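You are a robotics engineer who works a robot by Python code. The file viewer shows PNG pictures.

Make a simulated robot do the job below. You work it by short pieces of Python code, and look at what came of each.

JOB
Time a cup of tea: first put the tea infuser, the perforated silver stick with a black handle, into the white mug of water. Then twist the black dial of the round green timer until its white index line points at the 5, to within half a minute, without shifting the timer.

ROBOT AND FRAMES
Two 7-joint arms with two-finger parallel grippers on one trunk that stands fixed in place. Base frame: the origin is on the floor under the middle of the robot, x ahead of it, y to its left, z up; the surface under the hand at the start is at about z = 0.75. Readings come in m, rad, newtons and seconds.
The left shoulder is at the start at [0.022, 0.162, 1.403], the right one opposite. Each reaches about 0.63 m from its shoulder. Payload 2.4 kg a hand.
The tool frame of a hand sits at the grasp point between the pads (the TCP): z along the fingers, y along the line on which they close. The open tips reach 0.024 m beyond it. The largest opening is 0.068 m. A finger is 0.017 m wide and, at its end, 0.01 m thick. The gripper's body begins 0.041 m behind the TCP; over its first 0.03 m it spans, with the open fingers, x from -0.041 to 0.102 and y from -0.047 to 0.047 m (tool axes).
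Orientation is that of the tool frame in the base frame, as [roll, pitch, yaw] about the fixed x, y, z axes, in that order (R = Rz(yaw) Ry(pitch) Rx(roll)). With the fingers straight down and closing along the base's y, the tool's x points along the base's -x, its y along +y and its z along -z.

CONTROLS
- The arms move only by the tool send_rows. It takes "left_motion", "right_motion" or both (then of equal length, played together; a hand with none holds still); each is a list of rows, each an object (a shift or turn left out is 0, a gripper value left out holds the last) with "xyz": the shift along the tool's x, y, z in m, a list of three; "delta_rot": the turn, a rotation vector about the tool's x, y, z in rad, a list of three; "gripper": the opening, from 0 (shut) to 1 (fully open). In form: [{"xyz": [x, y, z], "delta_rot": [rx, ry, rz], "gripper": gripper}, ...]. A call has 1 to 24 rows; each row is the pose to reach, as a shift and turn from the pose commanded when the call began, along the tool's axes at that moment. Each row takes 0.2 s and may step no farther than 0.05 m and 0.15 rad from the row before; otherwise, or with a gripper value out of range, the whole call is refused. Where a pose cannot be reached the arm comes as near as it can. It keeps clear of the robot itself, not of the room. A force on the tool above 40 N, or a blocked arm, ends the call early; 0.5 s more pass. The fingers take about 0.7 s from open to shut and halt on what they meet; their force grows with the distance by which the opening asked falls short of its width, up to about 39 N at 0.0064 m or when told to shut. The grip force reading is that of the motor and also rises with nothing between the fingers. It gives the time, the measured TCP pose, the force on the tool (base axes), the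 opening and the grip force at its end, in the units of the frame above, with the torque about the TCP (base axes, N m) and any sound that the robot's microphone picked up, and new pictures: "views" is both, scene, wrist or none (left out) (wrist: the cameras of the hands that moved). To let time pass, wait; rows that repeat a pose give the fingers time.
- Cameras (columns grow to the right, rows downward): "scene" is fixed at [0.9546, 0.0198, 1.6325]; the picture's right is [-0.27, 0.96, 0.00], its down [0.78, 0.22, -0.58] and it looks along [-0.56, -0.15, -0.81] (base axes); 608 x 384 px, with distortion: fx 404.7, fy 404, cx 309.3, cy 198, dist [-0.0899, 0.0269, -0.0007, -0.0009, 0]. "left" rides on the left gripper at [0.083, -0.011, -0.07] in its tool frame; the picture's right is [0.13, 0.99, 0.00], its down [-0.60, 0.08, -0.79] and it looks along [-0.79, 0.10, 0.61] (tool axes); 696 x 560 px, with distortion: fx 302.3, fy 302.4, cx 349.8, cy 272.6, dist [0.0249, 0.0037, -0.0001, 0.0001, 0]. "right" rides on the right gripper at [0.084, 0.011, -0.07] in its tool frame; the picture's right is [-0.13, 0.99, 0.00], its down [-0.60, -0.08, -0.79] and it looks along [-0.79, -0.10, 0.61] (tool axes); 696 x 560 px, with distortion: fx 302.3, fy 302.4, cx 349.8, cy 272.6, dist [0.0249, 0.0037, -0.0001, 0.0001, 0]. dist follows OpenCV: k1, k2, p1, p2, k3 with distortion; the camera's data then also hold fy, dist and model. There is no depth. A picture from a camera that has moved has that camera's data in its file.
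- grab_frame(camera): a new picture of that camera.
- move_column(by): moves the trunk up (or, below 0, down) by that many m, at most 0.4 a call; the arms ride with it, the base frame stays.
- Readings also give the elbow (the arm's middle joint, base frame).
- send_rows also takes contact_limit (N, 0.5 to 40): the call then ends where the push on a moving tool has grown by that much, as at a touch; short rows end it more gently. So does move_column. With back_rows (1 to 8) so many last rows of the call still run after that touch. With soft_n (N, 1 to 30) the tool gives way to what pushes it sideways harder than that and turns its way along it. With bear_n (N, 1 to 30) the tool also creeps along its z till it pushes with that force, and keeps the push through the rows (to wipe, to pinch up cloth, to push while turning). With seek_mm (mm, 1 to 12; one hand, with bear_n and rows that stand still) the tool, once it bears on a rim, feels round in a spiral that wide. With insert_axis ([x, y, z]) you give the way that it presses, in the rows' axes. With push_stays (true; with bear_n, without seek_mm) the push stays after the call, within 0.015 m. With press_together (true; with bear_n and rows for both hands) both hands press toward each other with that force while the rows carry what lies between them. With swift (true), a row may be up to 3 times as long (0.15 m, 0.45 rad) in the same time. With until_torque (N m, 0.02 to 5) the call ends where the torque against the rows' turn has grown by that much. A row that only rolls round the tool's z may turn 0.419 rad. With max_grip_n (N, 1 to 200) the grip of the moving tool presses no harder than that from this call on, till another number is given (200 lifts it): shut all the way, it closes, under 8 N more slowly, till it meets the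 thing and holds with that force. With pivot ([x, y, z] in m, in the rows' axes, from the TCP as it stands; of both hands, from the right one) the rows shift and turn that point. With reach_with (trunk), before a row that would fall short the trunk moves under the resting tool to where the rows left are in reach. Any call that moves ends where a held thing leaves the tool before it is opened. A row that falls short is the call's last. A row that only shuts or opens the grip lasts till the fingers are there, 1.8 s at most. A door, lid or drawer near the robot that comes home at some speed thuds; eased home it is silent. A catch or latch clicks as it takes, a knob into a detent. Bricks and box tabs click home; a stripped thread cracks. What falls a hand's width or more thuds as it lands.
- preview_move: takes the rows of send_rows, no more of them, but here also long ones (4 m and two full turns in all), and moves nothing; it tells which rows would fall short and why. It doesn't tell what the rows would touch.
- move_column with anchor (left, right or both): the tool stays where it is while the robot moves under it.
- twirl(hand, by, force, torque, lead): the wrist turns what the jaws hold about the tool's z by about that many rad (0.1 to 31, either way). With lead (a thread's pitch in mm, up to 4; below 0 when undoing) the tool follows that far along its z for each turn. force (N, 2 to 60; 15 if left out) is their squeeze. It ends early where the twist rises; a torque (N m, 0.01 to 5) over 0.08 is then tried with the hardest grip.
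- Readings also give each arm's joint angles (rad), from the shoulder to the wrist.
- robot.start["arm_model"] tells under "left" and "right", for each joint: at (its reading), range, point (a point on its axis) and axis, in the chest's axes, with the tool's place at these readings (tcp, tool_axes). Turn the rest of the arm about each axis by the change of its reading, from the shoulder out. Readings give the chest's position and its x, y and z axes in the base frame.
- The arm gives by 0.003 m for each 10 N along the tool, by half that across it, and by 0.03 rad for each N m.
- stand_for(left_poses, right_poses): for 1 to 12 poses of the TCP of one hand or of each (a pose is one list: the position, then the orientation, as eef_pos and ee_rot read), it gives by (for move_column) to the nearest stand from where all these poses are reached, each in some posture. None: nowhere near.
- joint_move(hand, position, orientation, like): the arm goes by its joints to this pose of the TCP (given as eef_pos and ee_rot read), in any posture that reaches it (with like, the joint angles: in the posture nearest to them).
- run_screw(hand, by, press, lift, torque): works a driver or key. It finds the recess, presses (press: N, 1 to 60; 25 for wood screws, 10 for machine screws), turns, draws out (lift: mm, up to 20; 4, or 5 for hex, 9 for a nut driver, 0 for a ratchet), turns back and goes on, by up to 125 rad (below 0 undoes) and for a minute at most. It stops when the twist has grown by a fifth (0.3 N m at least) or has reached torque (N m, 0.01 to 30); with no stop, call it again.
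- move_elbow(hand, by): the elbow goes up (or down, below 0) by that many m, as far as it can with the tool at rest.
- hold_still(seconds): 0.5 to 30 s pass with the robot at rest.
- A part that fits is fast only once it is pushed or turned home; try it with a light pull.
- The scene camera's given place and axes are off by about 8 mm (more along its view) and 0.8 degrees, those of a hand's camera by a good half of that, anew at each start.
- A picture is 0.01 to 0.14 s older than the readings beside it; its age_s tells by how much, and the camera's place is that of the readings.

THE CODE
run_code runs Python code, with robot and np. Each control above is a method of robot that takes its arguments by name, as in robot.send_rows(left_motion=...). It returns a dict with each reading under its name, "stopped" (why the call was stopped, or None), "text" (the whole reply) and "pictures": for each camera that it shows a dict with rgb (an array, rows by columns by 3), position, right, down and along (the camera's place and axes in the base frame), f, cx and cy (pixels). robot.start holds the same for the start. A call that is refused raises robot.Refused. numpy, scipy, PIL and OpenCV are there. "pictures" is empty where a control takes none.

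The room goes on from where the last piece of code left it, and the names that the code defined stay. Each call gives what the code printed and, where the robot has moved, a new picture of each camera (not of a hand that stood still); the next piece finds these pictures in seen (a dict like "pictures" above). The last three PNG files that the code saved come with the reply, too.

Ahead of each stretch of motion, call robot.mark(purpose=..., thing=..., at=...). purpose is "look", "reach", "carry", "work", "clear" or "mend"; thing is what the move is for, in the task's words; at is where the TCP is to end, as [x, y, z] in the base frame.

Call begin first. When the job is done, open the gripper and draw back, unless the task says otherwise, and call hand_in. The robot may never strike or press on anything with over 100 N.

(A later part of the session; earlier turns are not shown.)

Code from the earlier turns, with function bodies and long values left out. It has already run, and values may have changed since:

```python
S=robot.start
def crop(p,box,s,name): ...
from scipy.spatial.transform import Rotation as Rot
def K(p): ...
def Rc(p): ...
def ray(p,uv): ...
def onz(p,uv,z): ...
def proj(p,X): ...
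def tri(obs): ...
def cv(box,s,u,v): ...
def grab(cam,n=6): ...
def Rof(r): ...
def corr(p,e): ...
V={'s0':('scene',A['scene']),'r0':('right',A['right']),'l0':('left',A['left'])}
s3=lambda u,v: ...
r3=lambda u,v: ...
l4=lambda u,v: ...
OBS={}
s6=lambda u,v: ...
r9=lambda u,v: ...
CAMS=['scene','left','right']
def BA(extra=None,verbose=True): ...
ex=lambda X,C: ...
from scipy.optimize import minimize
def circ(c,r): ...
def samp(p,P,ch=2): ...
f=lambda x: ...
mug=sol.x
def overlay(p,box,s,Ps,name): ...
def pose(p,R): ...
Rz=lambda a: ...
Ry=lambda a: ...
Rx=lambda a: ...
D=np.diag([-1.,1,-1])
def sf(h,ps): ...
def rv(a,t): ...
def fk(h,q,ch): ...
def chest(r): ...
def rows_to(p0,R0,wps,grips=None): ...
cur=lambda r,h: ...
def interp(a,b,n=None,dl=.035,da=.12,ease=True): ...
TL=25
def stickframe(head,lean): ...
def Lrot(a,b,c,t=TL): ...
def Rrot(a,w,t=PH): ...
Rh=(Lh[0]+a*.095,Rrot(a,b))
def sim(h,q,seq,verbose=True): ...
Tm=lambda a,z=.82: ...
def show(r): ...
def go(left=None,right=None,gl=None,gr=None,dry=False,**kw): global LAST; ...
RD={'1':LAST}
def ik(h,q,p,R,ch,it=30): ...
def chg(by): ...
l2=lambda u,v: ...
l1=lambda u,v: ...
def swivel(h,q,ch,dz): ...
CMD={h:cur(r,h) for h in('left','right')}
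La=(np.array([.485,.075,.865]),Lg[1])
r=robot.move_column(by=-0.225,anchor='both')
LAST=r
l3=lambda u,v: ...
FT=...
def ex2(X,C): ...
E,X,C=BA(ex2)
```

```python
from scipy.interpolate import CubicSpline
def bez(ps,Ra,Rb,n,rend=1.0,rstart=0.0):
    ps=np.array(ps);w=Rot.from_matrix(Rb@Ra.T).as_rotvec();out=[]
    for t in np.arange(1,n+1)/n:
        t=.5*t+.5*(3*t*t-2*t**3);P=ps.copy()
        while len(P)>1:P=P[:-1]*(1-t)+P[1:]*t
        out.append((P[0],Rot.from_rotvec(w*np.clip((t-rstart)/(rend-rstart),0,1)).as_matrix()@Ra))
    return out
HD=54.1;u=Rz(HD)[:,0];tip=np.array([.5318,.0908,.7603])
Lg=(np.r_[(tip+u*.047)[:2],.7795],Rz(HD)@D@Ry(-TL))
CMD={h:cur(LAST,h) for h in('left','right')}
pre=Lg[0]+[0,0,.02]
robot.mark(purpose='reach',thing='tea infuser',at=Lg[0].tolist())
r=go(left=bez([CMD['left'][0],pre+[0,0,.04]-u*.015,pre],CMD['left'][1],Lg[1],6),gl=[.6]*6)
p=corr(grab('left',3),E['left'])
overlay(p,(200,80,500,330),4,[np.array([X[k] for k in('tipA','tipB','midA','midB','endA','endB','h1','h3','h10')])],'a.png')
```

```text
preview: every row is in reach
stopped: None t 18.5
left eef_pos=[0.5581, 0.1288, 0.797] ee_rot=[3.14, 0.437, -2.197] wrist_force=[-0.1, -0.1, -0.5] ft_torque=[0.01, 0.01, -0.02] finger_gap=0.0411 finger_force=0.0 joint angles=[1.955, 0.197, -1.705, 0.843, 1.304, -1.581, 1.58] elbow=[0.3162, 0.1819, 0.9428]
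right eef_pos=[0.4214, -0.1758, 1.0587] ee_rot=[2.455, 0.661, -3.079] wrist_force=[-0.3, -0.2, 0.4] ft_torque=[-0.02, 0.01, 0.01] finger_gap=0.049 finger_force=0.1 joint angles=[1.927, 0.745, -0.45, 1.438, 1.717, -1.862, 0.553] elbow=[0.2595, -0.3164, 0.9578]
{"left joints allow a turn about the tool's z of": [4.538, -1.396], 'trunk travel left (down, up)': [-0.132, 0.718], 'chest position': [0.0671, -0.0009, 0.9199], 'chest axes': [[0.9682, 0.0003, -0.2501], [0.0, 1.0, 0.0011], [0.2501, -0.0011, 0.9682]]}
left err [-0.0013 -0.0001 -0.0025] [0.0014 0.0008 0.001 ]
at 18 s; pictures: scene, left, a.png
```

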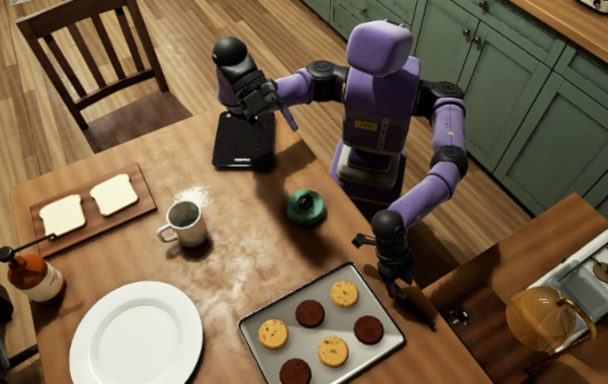

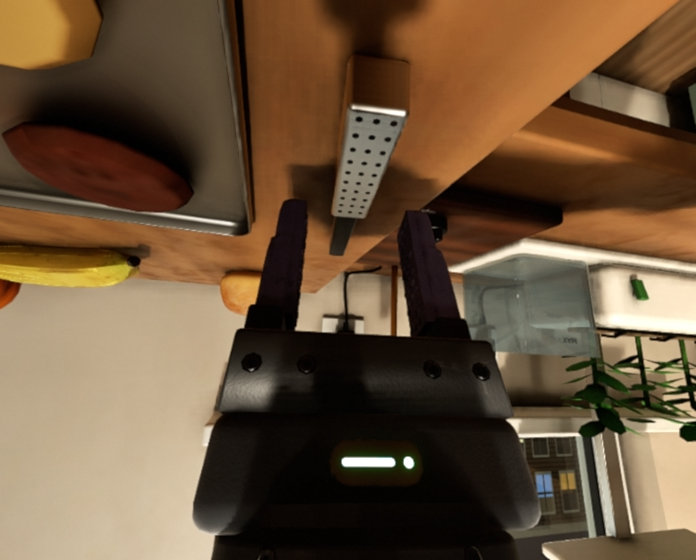

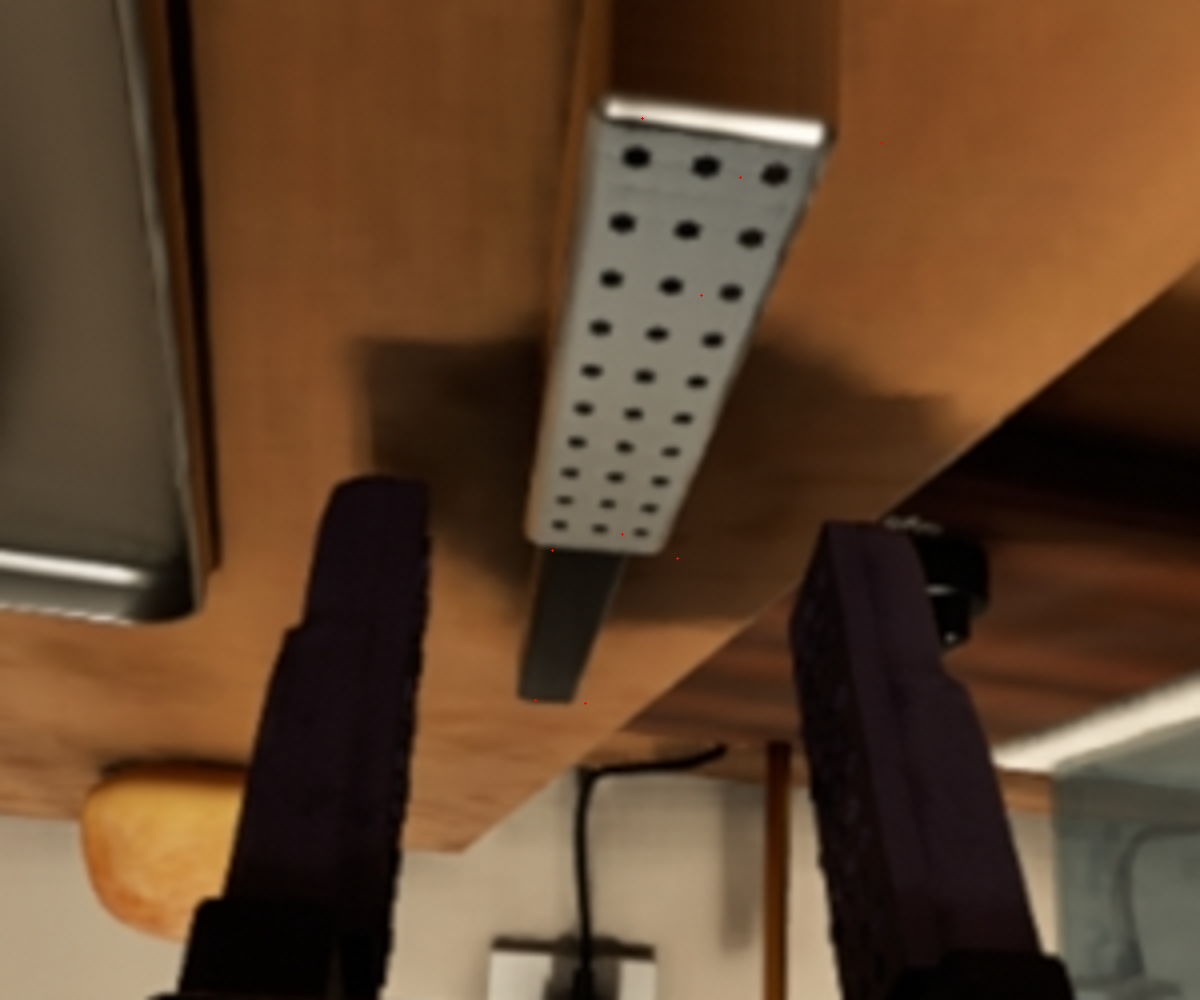

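```python
V['l4']=('left',grab('left',3));RD['4']=LAST
CMD['left']=cur(LAST,'left')
p0,R0_=CMD['left'];p1=p0+[0,0,-.018]-R0_[:,1]*.0008
r=go(left=interp(CMD['left'],(p1,R0_),3,ease=False),contact_limit=6)
if r['stopped'] is None:
    r=robot.send_rows(left_motion=[{'gripper':0}],max_grip_n=28);show(r);LAST=r
```

```text
preview: every row is in reach
stopped: None t 19.6
left eef_pos=[0.5588, 0.1293, 0.7783] ee_rot=[3.139, 0.436, -2.199] wrist_force=[0.1, 0.7, -0.3] ft_torque=[0.0, -0.02, -0.01] finger_gap=0.0411 finger_force=0.2 joint angles=[1.916, 0.197, -1.71, 0.843, 1.283, -1.55, 1.593] elbow=[0.3178, 0.1826, 0.9349]
right eef_pos=[0.4214, -0.1758, 1.0587] ee_rot=[2.455, 0.661, -3.079] wrist_force=[0.4, -0.2, 1.2] ft_torque=[0.02, 0.03, 0.03] finger_gap=0.049 finger_force=0.0 joint angles=[1.927, 0.745, -0.45, 1.438, 1.717, -1.862, 0.553] elbow=[0.2595, -0.3164, 0.9578]
{"left joints allow a turn about the tool's z of": [4.538, -1.396], 'trunk travel left (down, up)': [-0.132, 0.718], 'chest position': [0.0672, -0.0009, 0.9199], 'chest axes': [[0.9682, 0.0003, -0.2502], [0.0, 1.0, 0.0011], [0.2502, -0.0011, 0.9682]]}
left err [ 0.0001  0.001  -0.0007] [-0.0003  0.0013 -0.0016]
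stopped: None t 20.8
left eef_pos=[0.5593, 0.1293, 0.7785] ee_rot=[3.14, 0.433, -2.198] wrist_force=[0.2, -0.6, 0.9] ft_torque=[0.06, -0.03, -0.01] finger_gap=0.0169 finger_force=26.8 joint angles=[1.915, 0.192, -1.707, 0.829, 1.285, -1.55, 1.585] elbow=[0.3192, 0.1827, 0.9354]
right eef_pos=[0.4213, -0.1759, 1.0587] ee_rot=[2.455, 0.661, -3.079] wrist_force=[0.5, -0.4, -0.3] ft_torque=[0.03, 0.01, -0.01] finger_gap=0.049 finger_force=0.0 joint angles=[1.927, 0.745, -0.45, 1.438, 1.717, -1.862, 0.553] elbow=[0.2595, -0.3164, 0.9578]
{"left joints allow a turn about the tool's z of": [4.538, -1.396], 'trunk travel left (down, up)': [-0.132, 0.718], 'chest position': [0.0671, -0.001, 0.9199], 'chest axes': [[0.9682, 0.0003, -0.2501], [0.0, 1.0, 0.0012], [0.2501, -0.0011, 0.9682]]}
at 21 s; pictures: scene, left
```

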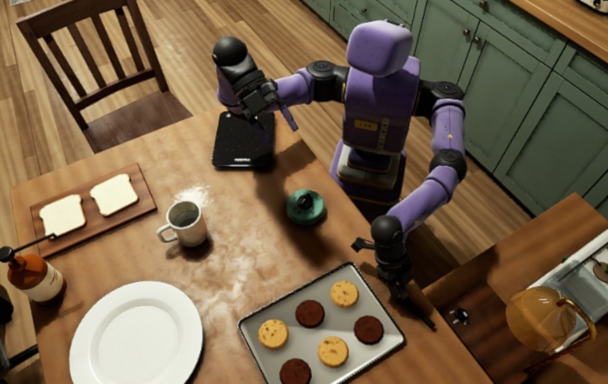

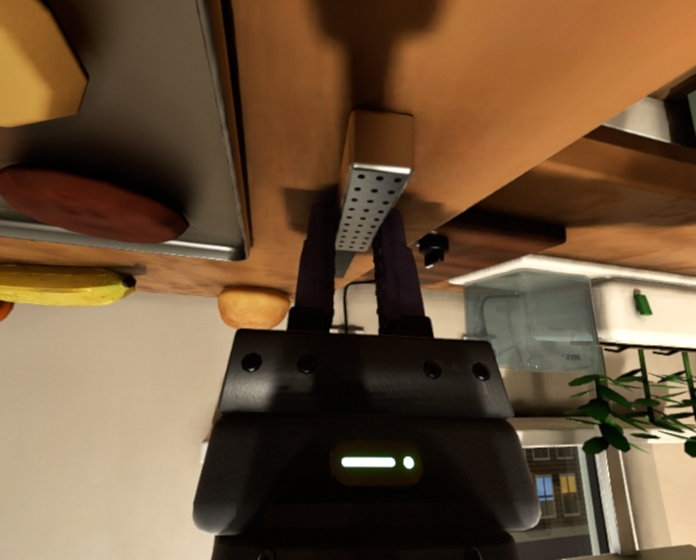

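```python
G0=grab('left',3)
CMD={h:cur(LAST,h) for h in('left','right')}
pL,RL=CMD['left'];tipL=RL.T@(tip-pL);tipL[1]=0;aL=RL.T@u;aL[1]=0;print(tipL,aL)
a,b,c=stickframe(-60,30);RLh=Lrot(a,b,c,np.degrees(np.arcsin(aL[2])))
SG=.138
Hp=Rh[0]+[0,0,-.008]
Lh=(Hp-RLh@(tipL+aL*SG),RLh);print(Lh[0])
path=bez([pL,pL+[-.01,-.005,.11],Lh[0]+[.05,.09,0],Lh[0]],RL,RLh,23,rstart=.06,rend=.98)
ch=chest(LAST);q=LAST['left_joint angles'];pR,RR=CMD['right']
rp=np.array([pR+RR@v for v in([0,.03,.024],[0,-.03,.024],[.1,.011,-.06],[-.04,.047,-.04],[.04,.047,-.04],[.04,-.047,-.04])])
prev=RL
for p,R in path:
    q,e,pp=ik('left',q,p,R,ch)
    lp=np.array([p+R@(tipL+aL*s) for s in np.linspace(0,.16,9)]+[p+R@v for v in([.1,-.011,-.06],[-.04,-.047,-.04],[.04,-.047,-.04])])
    print(np.round(q,2),'tip %.3f end %.3f'%(lp[0,2],lp[8,2]),'cam',np.round(lp[9],3),'d %.3f'%np.linalg.norm(lp[:,None]-rp,axis=2).min(),'el %.2f'%pp[3][2],'%.3f'%Rot.from_matrix(R@prev.T).magnitude());prev=R
```

```text
[ 0.0506  0.     -0.0033] [-0.9077  0.      0.4196]
[ 0.4432 -0.0782  0.9548]
[ 1.92  0.17 -1.7   0.79  1.29 -1.55  1.56] tip 0.768 end 0.768 cam [0.499 0.028 0.799] d 0.317 el 0.94 0.000
[ 1.94  0.17 -1.7   0.79  1.3  -1.57  1.56] tip 0.778 end 0.778 cam [0.498 0.027 0.808] d 0.309 el 0.94 0.000
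[ 1.97  0.23 -1.69  0.92  1.28 -1.56  1.58] tip 0.787 end 0.791 cam [0.491 0.029 0.817] d 0.302 el 0.95 0.067
[ 2.    0.29 -1.69  1.07  1.26 -1.53  1.6 ] tip 0.798 end 0.806 cam [0.481 0.031 0.825] d 0.295 el 0.95 0.091
[ 2.03  0.35 -1.68  1.2   1.24 -1.5   1.61] tip 0.808 end 0.823 cam [0.471 0.033 0.834] d 0.287 el 0.96 0.099
[ 2.05  0.41 -1.67  1.33  1.21 -1.46  1.61] tip 0.819 end 0.841 cam [0.46  0.034 0.841] d 0.280 el 0.97 0.107
[ 2.08  0.46 -1.66  1.44  1.18 -1.42  1.6 ] tip 0.829 end 0.859 cam [0.449 0.036 0.848] d 0.274 el 0.97 0.113
[ 2.1   0.51 -1.65  1.54  1.14 -1.37  1.58] tip 0.840 end 0.878 cam [0.438 0.037 0.855] d 0.259 el 0.97 0.118
[ 2.11  0.55 -1.64  1.64  1.11 -1.32  1.56] tip 0.850 end 0.897 cam [0.429 0.037 0.86 ] d 0.244 el 0.98 0.122
[ 2.12  0.58 -1.62  1.72  1.07 -1.26  1.54] tip 0.859 end 0.916 cam [0.42  0.037 0.864] d 0.230 el 0.98 0.125
[ 2.13  0.61 -1.61  1.8   1.02 -1.2   1.51] tip 0.867 end 0.935 cam [0.412 0.036 0.868] d 0.216 el 0.98 0.127
[ 2.13  0.64 -1.59  1.86  0.98 -1.13  1.48] tip 0.875 end 0.953 cam [0.405 0.034 0.87 ] d 0.197 el 0.98 0.128
[ 2.12  0.66 -1.58  1.91  0.94 -1.05  1.45] tip 0.881 end 0.969 cam [0.4   0.031 0.871] d 0.178 el 0.98 0.127
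[ 2.11  0.67 -1.57  1.95  0.89 -0.97  1.42] tip 0.887 end 0.984 cam [0.396 0.028 0.871] d 0.160 el 0.97 0.125
[ 2.1   0.68 -1.56  1.98  0.85 -0.89  1.39] tip 0.892 end 0.997 cam [0.394 0.023 0.871] d 0.145 el 0.97 0.122
[ 2.08  0.68 -1.55  2.    0.8  -0.81  1.35] tip 0.896 end 1.009 cam [0.393 0.018 0.87 ] d 0.132 el 0.97 0.118
[ 2.07  0.68 -1.55  2.01  0.76 -0.72  1.31] tip 0.899 end 1.019 cam [0.393 0.013 0.869] d 0.121 el 0.97 0.113
[ 2.05  0.67 -1.54  2.01  0.72 -0.64  1.28] tip 0.901 end 1.027 cam [0.394 0.006 0.867] d 0.113 el 0.96 0.107
[ 2.03  0.66 -1.54  2.    0.69 -0.56  1.24] tip 0.903 end 1.033 cam [0.396 0.    0.866] d 0.107 el 0.96 0.099
[ 2.02  0.65 -1.55  1.99  0.66 -0.48  1.2 ] tip 0.904 end 1.037 cam [ 0.398 -0.006  0.864] d 0.096 el 0.96 0.091
[ 2.01  0.63 -1.55  1.98  0.64 -0.41  1.17] tip 0.904 end 1.041 cam [ 0.4   -0.012  0.862] d 0.079 el 0.96 0.081
[ 2.    0.62 -1.56  1.96  0.62 -0.34  1.14] tip 0.905 end 1.043 cam [ 0.402 -0.018  0.861] d 0.064 el 0.95 0.070
[ 1.99  0.6  -1.54  1.96  0.6  -0.36  1.15] tip 0.905 end 1.043 cam [ 0.399 -0.024  0.861] d 0.056 el 0.95 0.011
at 21 s; pictures: none, as the robot has not moved
```

```python
path=bez([pL,pL+[-.015,-.008,.13],Lh[0]+[.05,.09,0],Lh[0]],RL,RLh,21,rstart=.06)
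robot.mark(purpose='carry',thing='tea infuser',at=Lh[0].tolist())
r=go(left=path)
for c_ in CAMS: V[c_[0]+'5']=(c_,grab(c_,4))
RD['5']=LAST
p,R=cur(LAST,'left');line=np.array([p+R@(tipL+aL*s) for s in np.linspace(0,.159,40)])
overlay(corr(V['r5'][1],E['right']),(150,0,550,400),3,[line],'a.png');overlay(corr(V['s5'][1],E['scene']),(220,60,400,220),6,[line],'b.png')
```

```text
preview: every row is in reach
stopped: None t 26.0
left eef_pos=[0.4417, -0.0812, 0.9545] ee_rot=[-3.132, 1.476, 2.105] wrist_force=[0.3, -0.3, -0.6] ft_torque=[0.0, -0.02, 0.03] finger_gap=0.017 finger_force=26.4 joint angles=[1.998, 0.597, -1.534, 1.977, 0.621, -0.377, 1.141] elbow=[0.2925, 0.273, 0.9519]
right eef_pos=[0.4214, -0.1759, 1.0585] ee_rot=[2.455, 0.661, -3.079] wrist_force=[-0.8, 0.2, 0.2] ft_torque=[0.01, 0.0, 0.01] finger_gap=0.049 finger_force=0.0 joint angles=[1.93, 0.744, -0.452, 1.433, 1.716, -1.864, 0.552] elbow=[0.2611, -0.3162, 0.9531]
{"left joints allow a turn about the tool's z of": [6.283, -3.316], 'trunk travel left (down, up)': [-0.132, 0.718], 'chest position': [0.0664, -0.0014, 0.9187], 'chest axes': [[0.9681, 0.0003, -0.2505], [0.0, 1.0, 0.0011], [0.2505, -0.001, 0.9681]]}
left err [-0.0015 -0.003  -0.0003] [0.0032 0.0029 0.0011]
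at 26 s; pictures: scene, left, a.png, b.png
```

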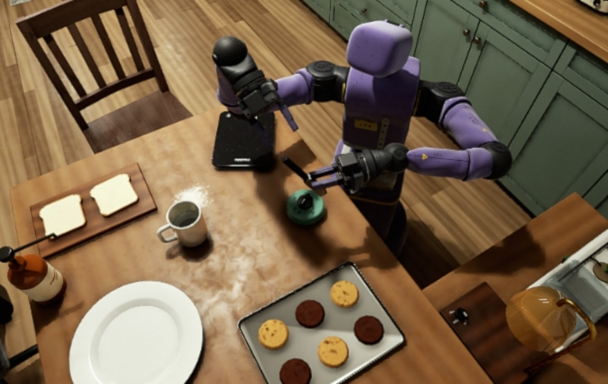

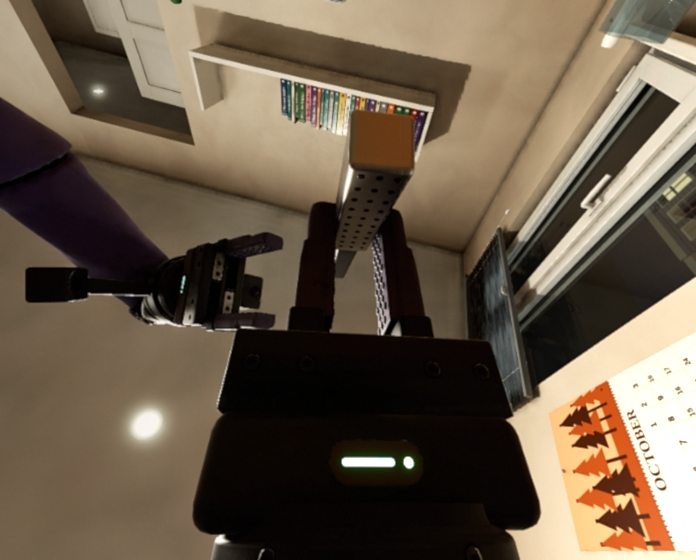

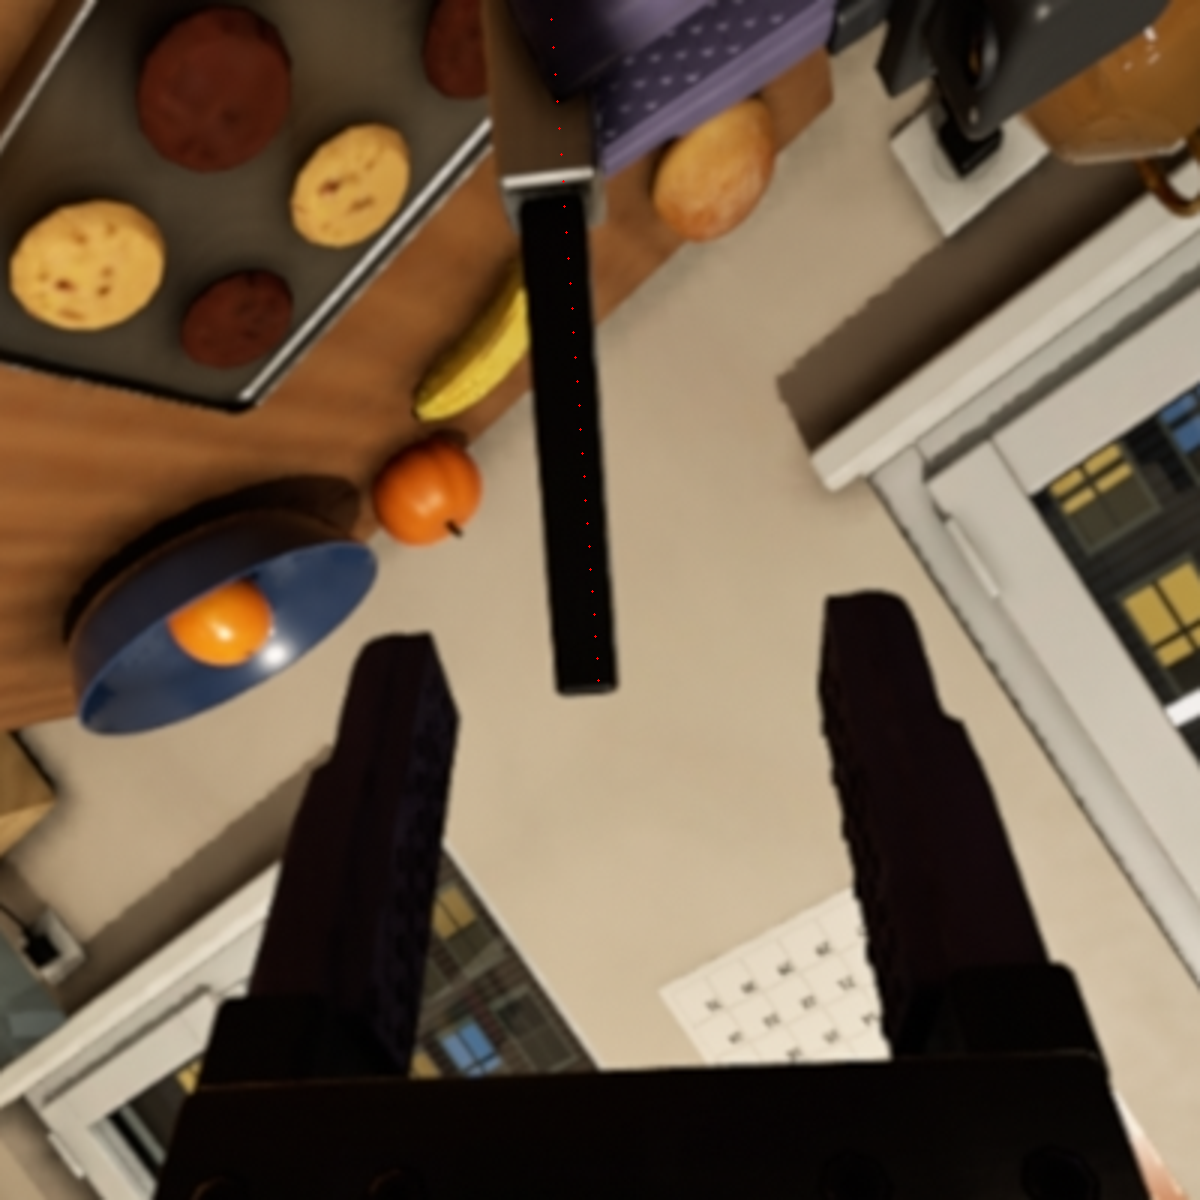

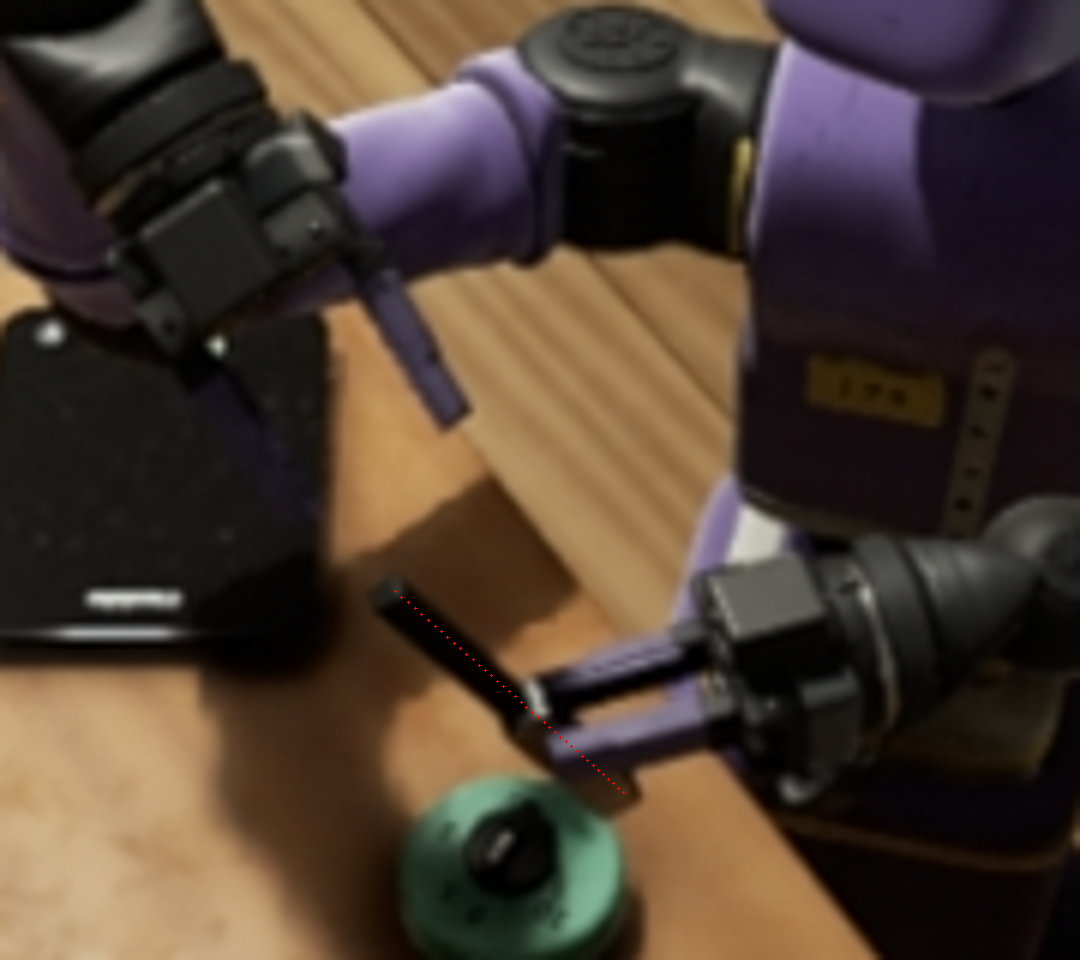

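```python
CMD={h:cur(LAST,h) for h in('left','right')}
p,R=CMD['left'];a=R@aL;b=R[:,1];RRh=Rrot(a,b)
Hp=p+R@(tipL+aL*.138)-RRh[:,1]*.002
Rh=(Hp-RRh[:,2]*.006,RRh)
robot.mark(purpose='reach',thing='tea infuser',at=Rh[0].tolist())
r=go(right=interp(CMD['right'],Rh,4),gr=[.65,.6,.5,.45])
V['r6']=('right',grab('right',3));RD['6']=LAST
pR,RR=cur(LAST,'right')
aR=np.array([-1,0,-1])/2**.5
line=np.array([pR+RR@(np.array([0,0,.006])+aR*s) for s in np.linspace(-.138,.021,40)])
overlay(corr(V['r6'][1],E['right']),(150,0,550,400),3,[line],'a.png')
```

```text
preview: every row is in reach
stopped: None t 27.2
left eef_pos=[0.442, -0.081, 0.9546] ee_rot=[-3.13, 1.475, 2.106] wrist_force=[-0.5, 0.9, 0.2] ft_torque=[-0.01, 0.06, 0.01] finger_gap=0.017 finger_force=26.3 joint angles=[1.997, 0.597, -1.534, 1.977, 0.62, -0.379, 1.141] elbow=[0.2911, 0.2758, 0.9534]
right eef_pos=[0.4732, -0.1411, 1.027] ee_rot=[2.455, 0.655, -3.08] wrist_force=[-0.3, 0.1, 0.0] ft_torque=[0.0, 0.01, 0.0] finger_gap=0.0305 finger_force=0.0 joint angles=[1.874, 0.656, -0.579, 1.363, 1.634, -1.696, 0.473] elbow=[0.2756, -0.2976, 0.9479]
{"right joints allow a turn about the tool's z of": [2.443, -3.316], 'trunk travel left (down, up)': [-0.132, 0.718], 'chest position': [0.0667, -0.0011, 0.9191], 'chest axes': [[0.9681, 0.0002, -0.2504], [0.0, 1.0, 0.0008], [0.2504, -0.0007, 0.9681]]}
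right err [ 0.0024 -0.0013  0.0007] [-0.0019  0.0013  0.0017]
at 27 s; pictures: scene, right, a.png
```

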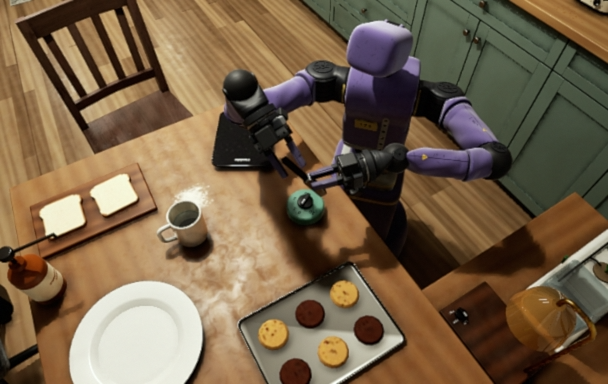

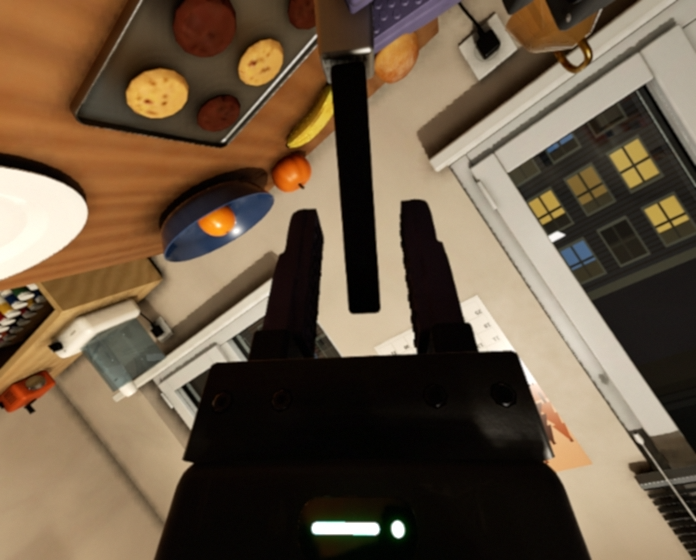

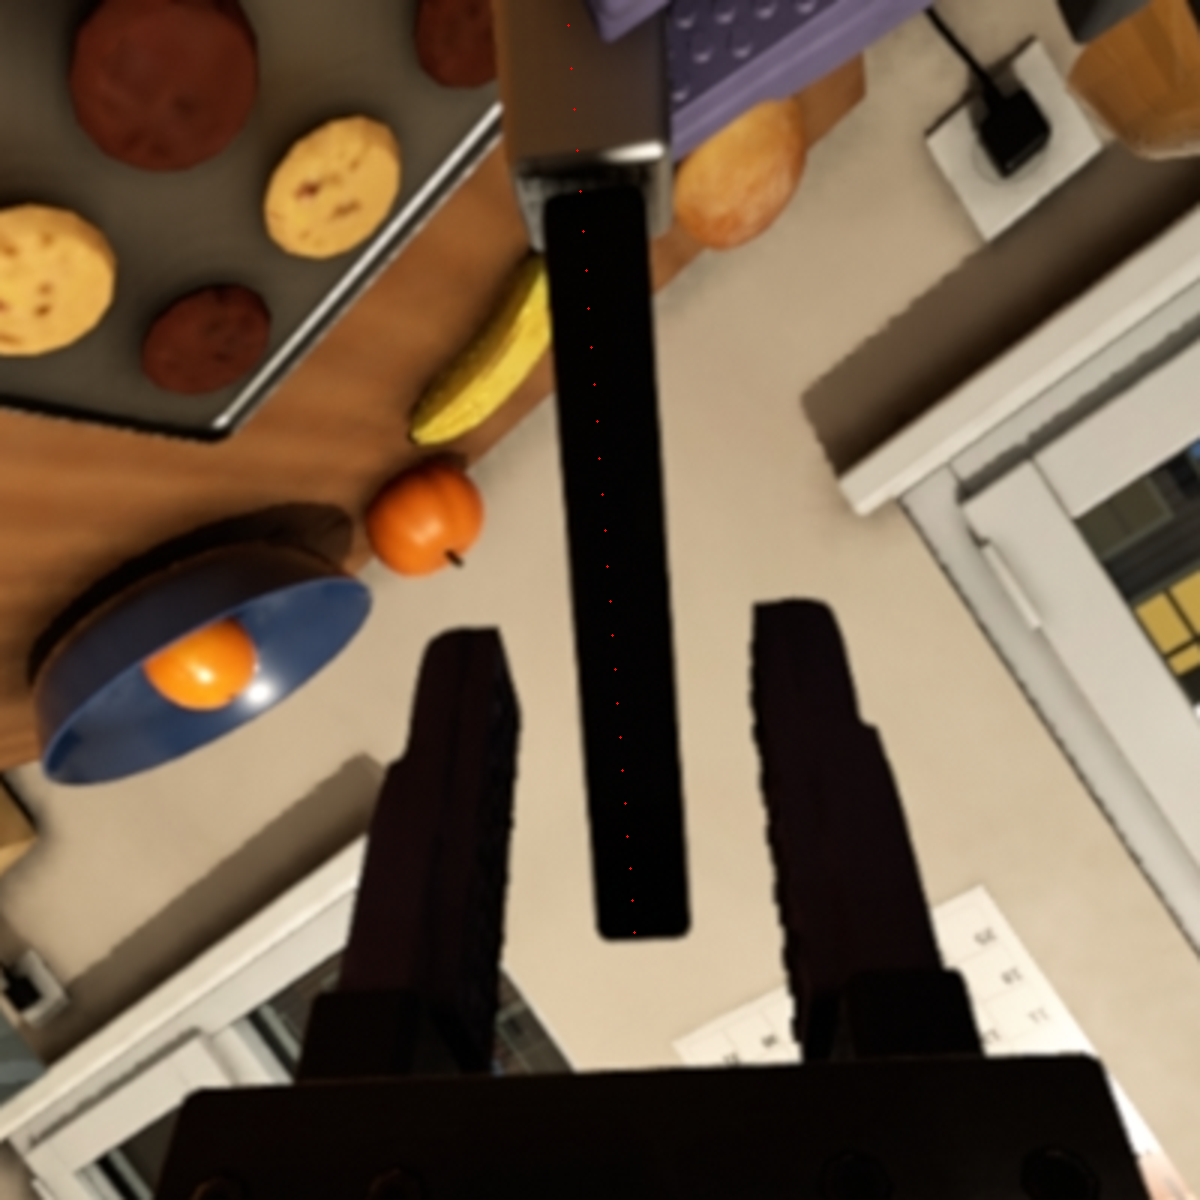

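```python
r=robot.send_rows(right_motion=[{'gripper':0}],max_grip_n=28);show(r);LAST=r
```

```text
stopped: None t 28.4
left eef_pos=[0.4445, -0.0805, 0.9542] ee_rot=[-3.106, 1.474, 2.131] wrist_force=[0.7, -0.4, 1.4] ft_torque=[-0.04, 0.08, 0.0] finger_gap=0.017 finger_force=26.4 joint angles=[1.998, 0.595, -1.534, 1.974, 0.621, -0.379, 1.143] elbow=[0.2911, 0.2758, 0.9534]
right eef_pos=[0.4732, -0.141, 1.0268] ee_rot=[2.452, 0.651, -3.089] wrist_force=[-1.4, 0.9, -0.5] ft_torque=[0.06, 0.0, 0.05] finger_gap=0.0111 finger_force=24.6 joint angles=[1.874, 0.656, -0.579, 1.367, 1.63, -1.696, 0.483] elbow=[0.2756, -0.2976, 0.9479]
{"right joints allow a turn about the tool's z of": [2.443, -3.316], 'trunk travel left (down, up)': [-0.132, 0.718], 'chest position': [0.0665, -0.0012, 0.9191], 'chest axes': [[0.9682, 0.0002, -0.2503], [0.0, 1.0, 0.0008], [0.2503, -0.0008, 0.9682]]}
at 28 s; pictures: scene, right
```

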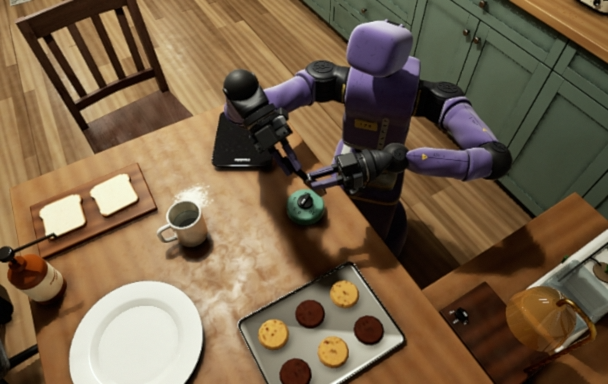

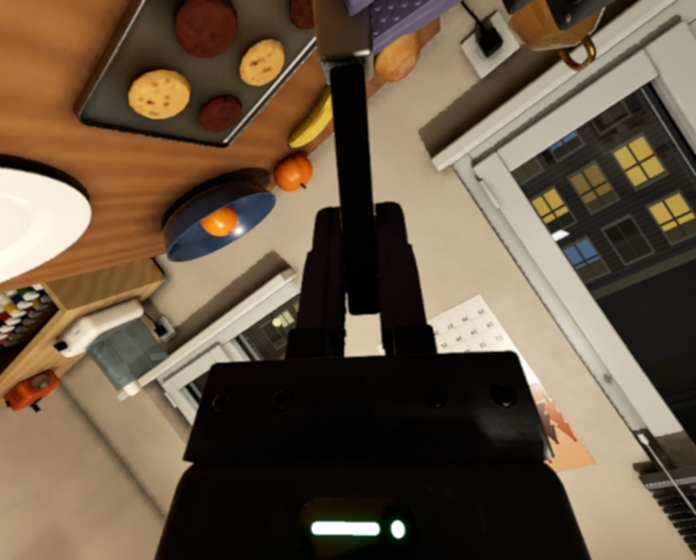

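```python
CMD={h:cur(LAST,h) for h in('left','right')}
pL,RL=CMD['left'];pR,RR=CMD['right']
tipR=RR.T@(pL+RL@tipL-pR);aR=RR.T@RL@aL;print(tipR,aR)
tipR[1]=0;aR[1]=0;aR/=np.linalg.norm(aR)
f=lambda x:-sum(samp(C[v],circ(x[:3],x[3])).mean() for v in('s0','l0'))
x0=mug+[.003,.001,-.002,0]
mug=minimize(f,x0,method='Nelder-Mead',options=dict(initial_simplex=np.vstack([x0,x0+np.eye(4)*.002]),xatol=1e-5)).x;print('mug',mug)
def mugpose(off,z,lean,lh=175,hd=-20):
    ld=Rz(lh)[:,0];M=Rot.from_rotvec(np.cross([0,0,1],ld)*np.radians(lean)).as_matrix()
    R=M@Rrot(np.array([0,0,1.]),Rz(hd)[:,0],np.degrees(np.arcsin(-aR[2])))
    return np.r_[mug[:2],z]+ld*off-R@tipR,R
M1=mugpose(0,.868,10);M2=mugpose(-.011,.785,20);M3=mugpose(-.012,.757,21)
ch=chest(LAST)
sim('right',LAST['right_joint angles'],[('s',CMD['right'],ch),('m1',M1,ch),('m2',M2,ch),('m3',M3,ch)])
for M in(M1,M2,M3):print(M[0],'cam',M[0]+M[1]@[.102,.011,-.05])
Lw=(np.array([.46,.06,.96]),RL)
sim('left',LAST['left_joint angles'],[('s',CMD['left'],ch),('w',Lw,ch)])
```

```text
[0.0977 0.0026 0.1055] [-0.7079  0.001  -0.7064]
mug [ 0.5379 -0.3787  0.8436  0.0379]
right m1 [ 1.9   1.   -0.8   1.36  0.91 -1.54  0.45] elbow [ 0.23 -0.35  0.94] min z 0.94 err 0.0000 wrist [ 0.38 -0.33  1.1 ]
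right m2 [ 1.42  1.35 -0.8   1.81  0.84 -1.09  0.85] elbow [ 0.15 -0.39  0.9 ] min z 0.90 err 0.0000 wrist [ 0.35 -0.33  0.99]
right m3 [ 1.32  1.4  -0.84  1.85  0.76 -0.97  0.97] elbow [ 0.14 -0.39  0.9 ] min z 0.90 err 0.0000 wrist [ 0.35 -0.33  0.96]
[ 0.5078 -0.3746  1.0085] cam [ 0.4185 -0.3282  0.9547]
[ 0.4949 -0.3735  0.9181] cam [ 0.4163 -0.328   0.8489]
[ 0.4936 -0.3734  0.8892] cam [ 0.4162 -0.328   0.8185]
left w [ 2.58  0.93 -2.29  1.94  0.78  0.26  1.14] elbow [0.21 0.34 1.01] min z 0.95 err 0.0000 wrist [0.38 0.2  0.98]
at 28 s; pictures: none, as the robot has not moved
```

```python
robot.mark(purpose='clear',thing='tea infuser',at=Lw[0].tolist())
path=[CMD['left']]+bez([pL,pL-RL[:,2]*.08,Lw[0]],RL,RL,6)
r=go(left=path,gl=[.6,.8,1,1,1,1,1])
if r['stopped'] is None:
    robot.mark(purpose='carry',thing='tea infuser',at=M3[0].tolist())
    r=go(right=bez([pR,(pR+M1[0])/2+[0,-.03,.02],M1[0]],RR,M1[1],11))
for c_ in CAMS: V[c_[0]+'7']=(c_,grab(c_,4))
RD['7']=LAST
p,R=cur(LAST,'right');line=np.array([p+R@(tipR+aR*s) for s in np.linspace(0,.159,40)])
overlay(corr(V['r7'][1],E['right']),(150,0,550,400),2,[line,circ(mug[:3],mug[3])],'a.png');overlay(corr(V['s7'][1],E['scene']),(90,110,270,270),6,[line,circ(mug[:3],mug[3])],'b.png')
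```

```text
preview: every row is in reach
stopped: None t 31.3
left eef_pos=[0.4585, 0.0618, 0.961] ee_rot=[3.109, 1.477, 2.063] wrist_force=[-0.7, -0.2, -0.6] ft_torque=[0.03, -0.02, -0.02] finger_gap=0.0678 finger_force=0.1 joint angles=[2.613, 0.946, -2.307, 1.96, 0.799, 0.258, 1.115] elbow=[0.2025, 0.3437, 1.0122]
right eef_pos=[0.4723, -0.1383, 1.0256] ee_rot=[2.452, 0.651, -3.089] wrist_force=[-0.9, -0.7, 0.0] ft_torque=[0.0, 0.0, 0.02] finger_gap=0.0111 finger_force=24.6 joint angles=[1.876, 0.656, -0.579, 1.365, 1.632, -1.698, 0.485] elbow=[0.2756, -0.2976, 0.9479]
{"left joints allow a turn about the tool's z of": [5.934, -2.094], 'trunk travel left (down, up)': [-0.132, 0.718], 'chest position': [0.0657, -0.0002, 0.92], 'chest axes': [[0.9681, 0.0001, -0.2504], [0.0, 1.0, 0.0], [0.2504, 0.0, 0.9681]]}
left err [-0.0015  0.0018  0.001 ] [ 0.0007 -0.0071 -0.0001]
preview: every row is in reach
stopped: None t 34.5
left eef_pos=[0.459, 0.0597, 0.9606] ee_rot=[3.105, 1.476, 2.058] wrist_force=[-0.1, -0.3, 0.3] ft_torque=[0.0, 0.0, -0.01] finger_gap=0.0678 finger_force=0.1 joint angles=[2.606, 0.946, -2.306, 1.96, 0.799, 0.258, 1.112] elbow=[0.2006, 0.3445, 1.0123]
right eef_pos=[0.5064, -0.373, 1.0076] ee_rot=[3.062, 0.96, 2.736] wrist_force=[0.2, -0.3, -1.0] ft_torque=[-0.01, 0.07, -0.02] finger_gap=0.0111 finger_force=24.5 joint angles=[1.894, 1.016, -0.796, 1.395, 0.916, -1.546, 0.473] elbow=[0.2214, -0.3555, 0.9407]
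{"right joints allow a turn about the tool's z of": [3.84, -3.491], 'trunk travel left (down, up)': [-0.132, 0.718], 'chest position': [0.0647, -0.0005, 0.9193], 'chest axes': [[0.9684, 0.0002, -0.2493], [0.0, 1.0, 0.0008], [0.2493, -0.0007, 0.9684]]}
right err [-0.0014  0.0016 -0.0009] [-0.0015 -0.0062  0.0046]
at 35 s; pictures: scene, right, left, a.png, b.png
```

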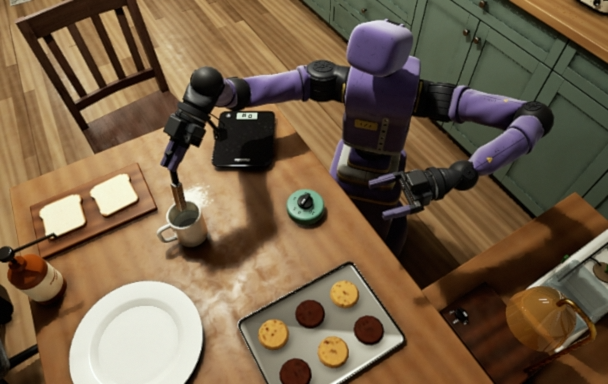

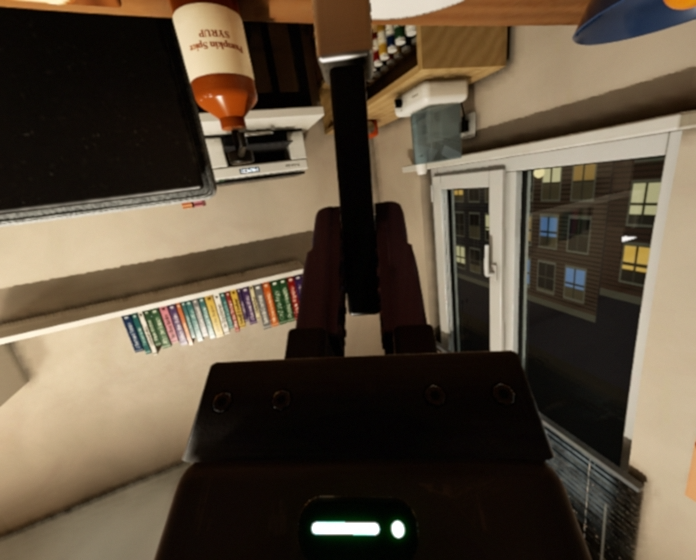

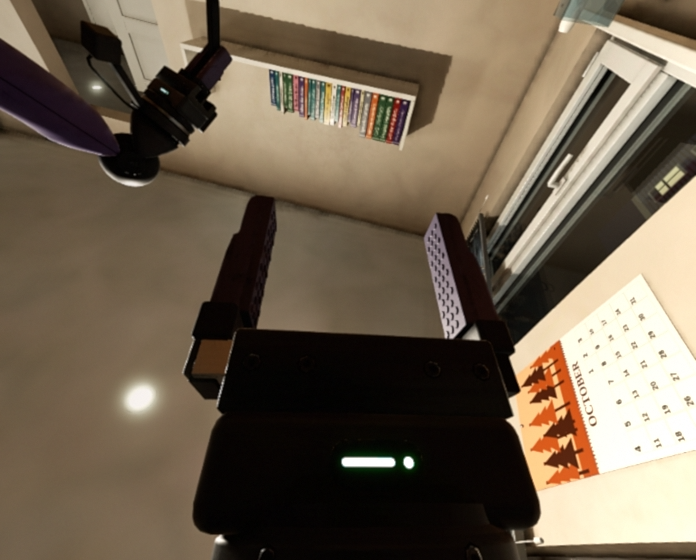

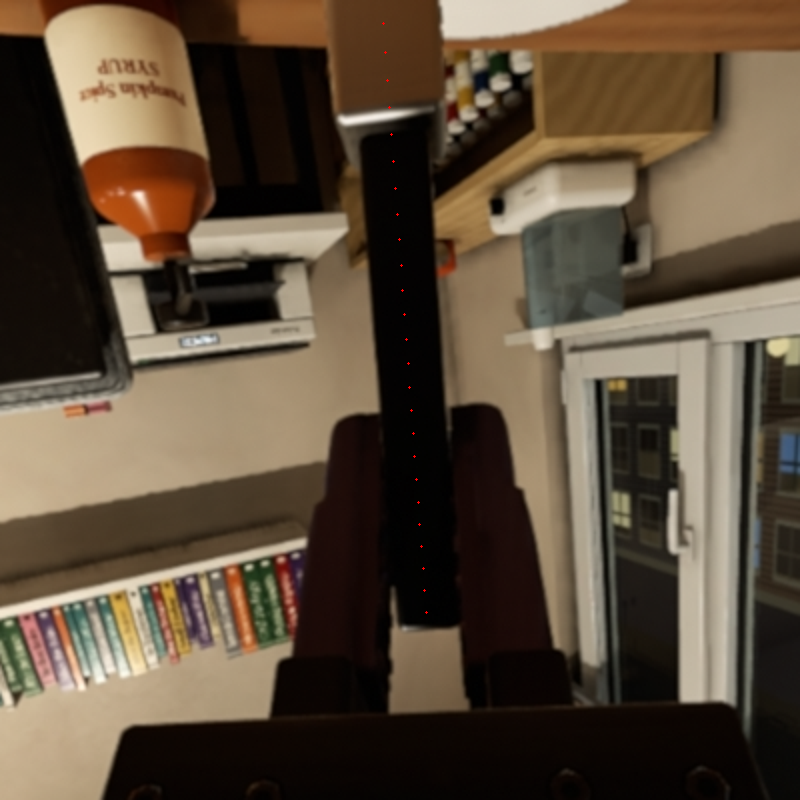

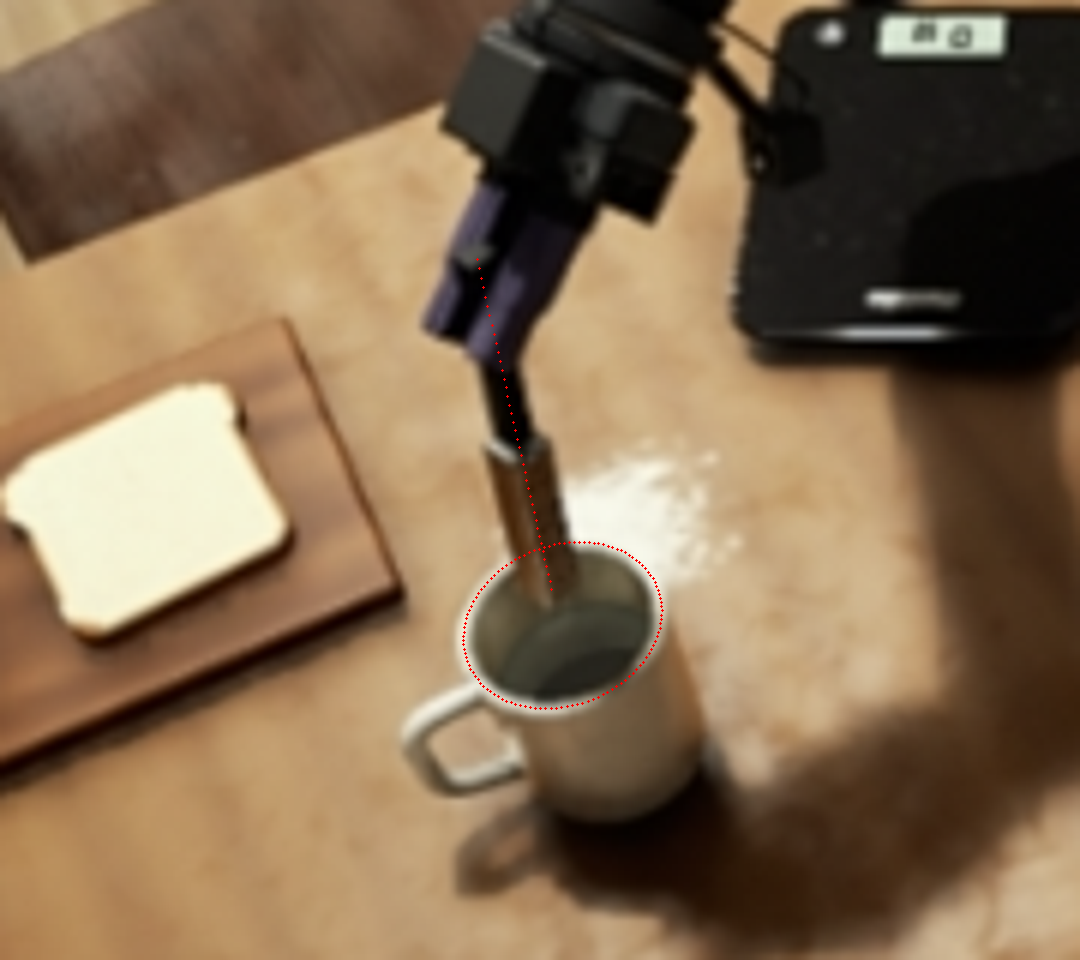

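```python
r=go(right=interp(CMD['right'],M2,7))
for c_ in ('scene','right'): V[c_[0]+'8']=(c_,grab(c_,4))
RD['8']=LAST
p,R=cur(LAST,'right');line=np.array([p+R@(tipR+aR*s) for s in np.linspace(0,.159,40)]);print(line[0])
overlay(corr(V['r8'][1],E['right']),(150,0,550,400),2,[line,circ(mug[:3],mug[3])],'a.png');overlay(corr(V['s8'][1],E['scene']),(90,110,270,270),6,[line,circ(mug[:3],mug[3])],'b.png')
```

```text
preview: every row is in reach
stopped: None t 36.4
left eef_pos=[0.4589, 0.0596, 0.9606] ee_rot=[3.105, 1.476, 2.058] wrist_force=[-0.7, -0.4, -0.1] ft_torque=[0.0, 0.03, -0.01] finger_gap=0.0678 finger_force=0.1 joint angles=[2.604, 0.946, -2.306, 1.958, 0.799, 0.26, 1.112] elbow=[0.2006, 0.3445, 1.0123]
right eef_pos=[0.4937, -0.372, 0.9182] ee_rot=[2.94, 1.117, 2.632] wrist_force=[0.5, 0.0, -0.9] ft_torque=[-0.02, 0.02, 0.01] finger_gap=0.0111 finger_force=24.4 joint angles=[1.403, 1.358, -0.777, 1.829, 0.841, -1.094, 0.86] elbow=[0.1499, -0.3916, 0.9059]
{"right joints allow a turn about the tool's z of": [5.236, -3.84], 'trunk travel left (down, up)': [-0.132, 0.718], 'chest position': [0.0644, -0.0006, 0.9193], 'chest axes': [[0.9685, 0.0002, -0.2489], [0.0, 1.0, 0.0009], [0.2489, -0.0009, 0.9685]]}
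right err [-0.0012  0.0015  0.0001] [-0.0009 -0.0002  0.006 ]
[ 0.5477 -0.378   0.7851]
at 36 s; pictures: scene, right, a.png, b.png
```

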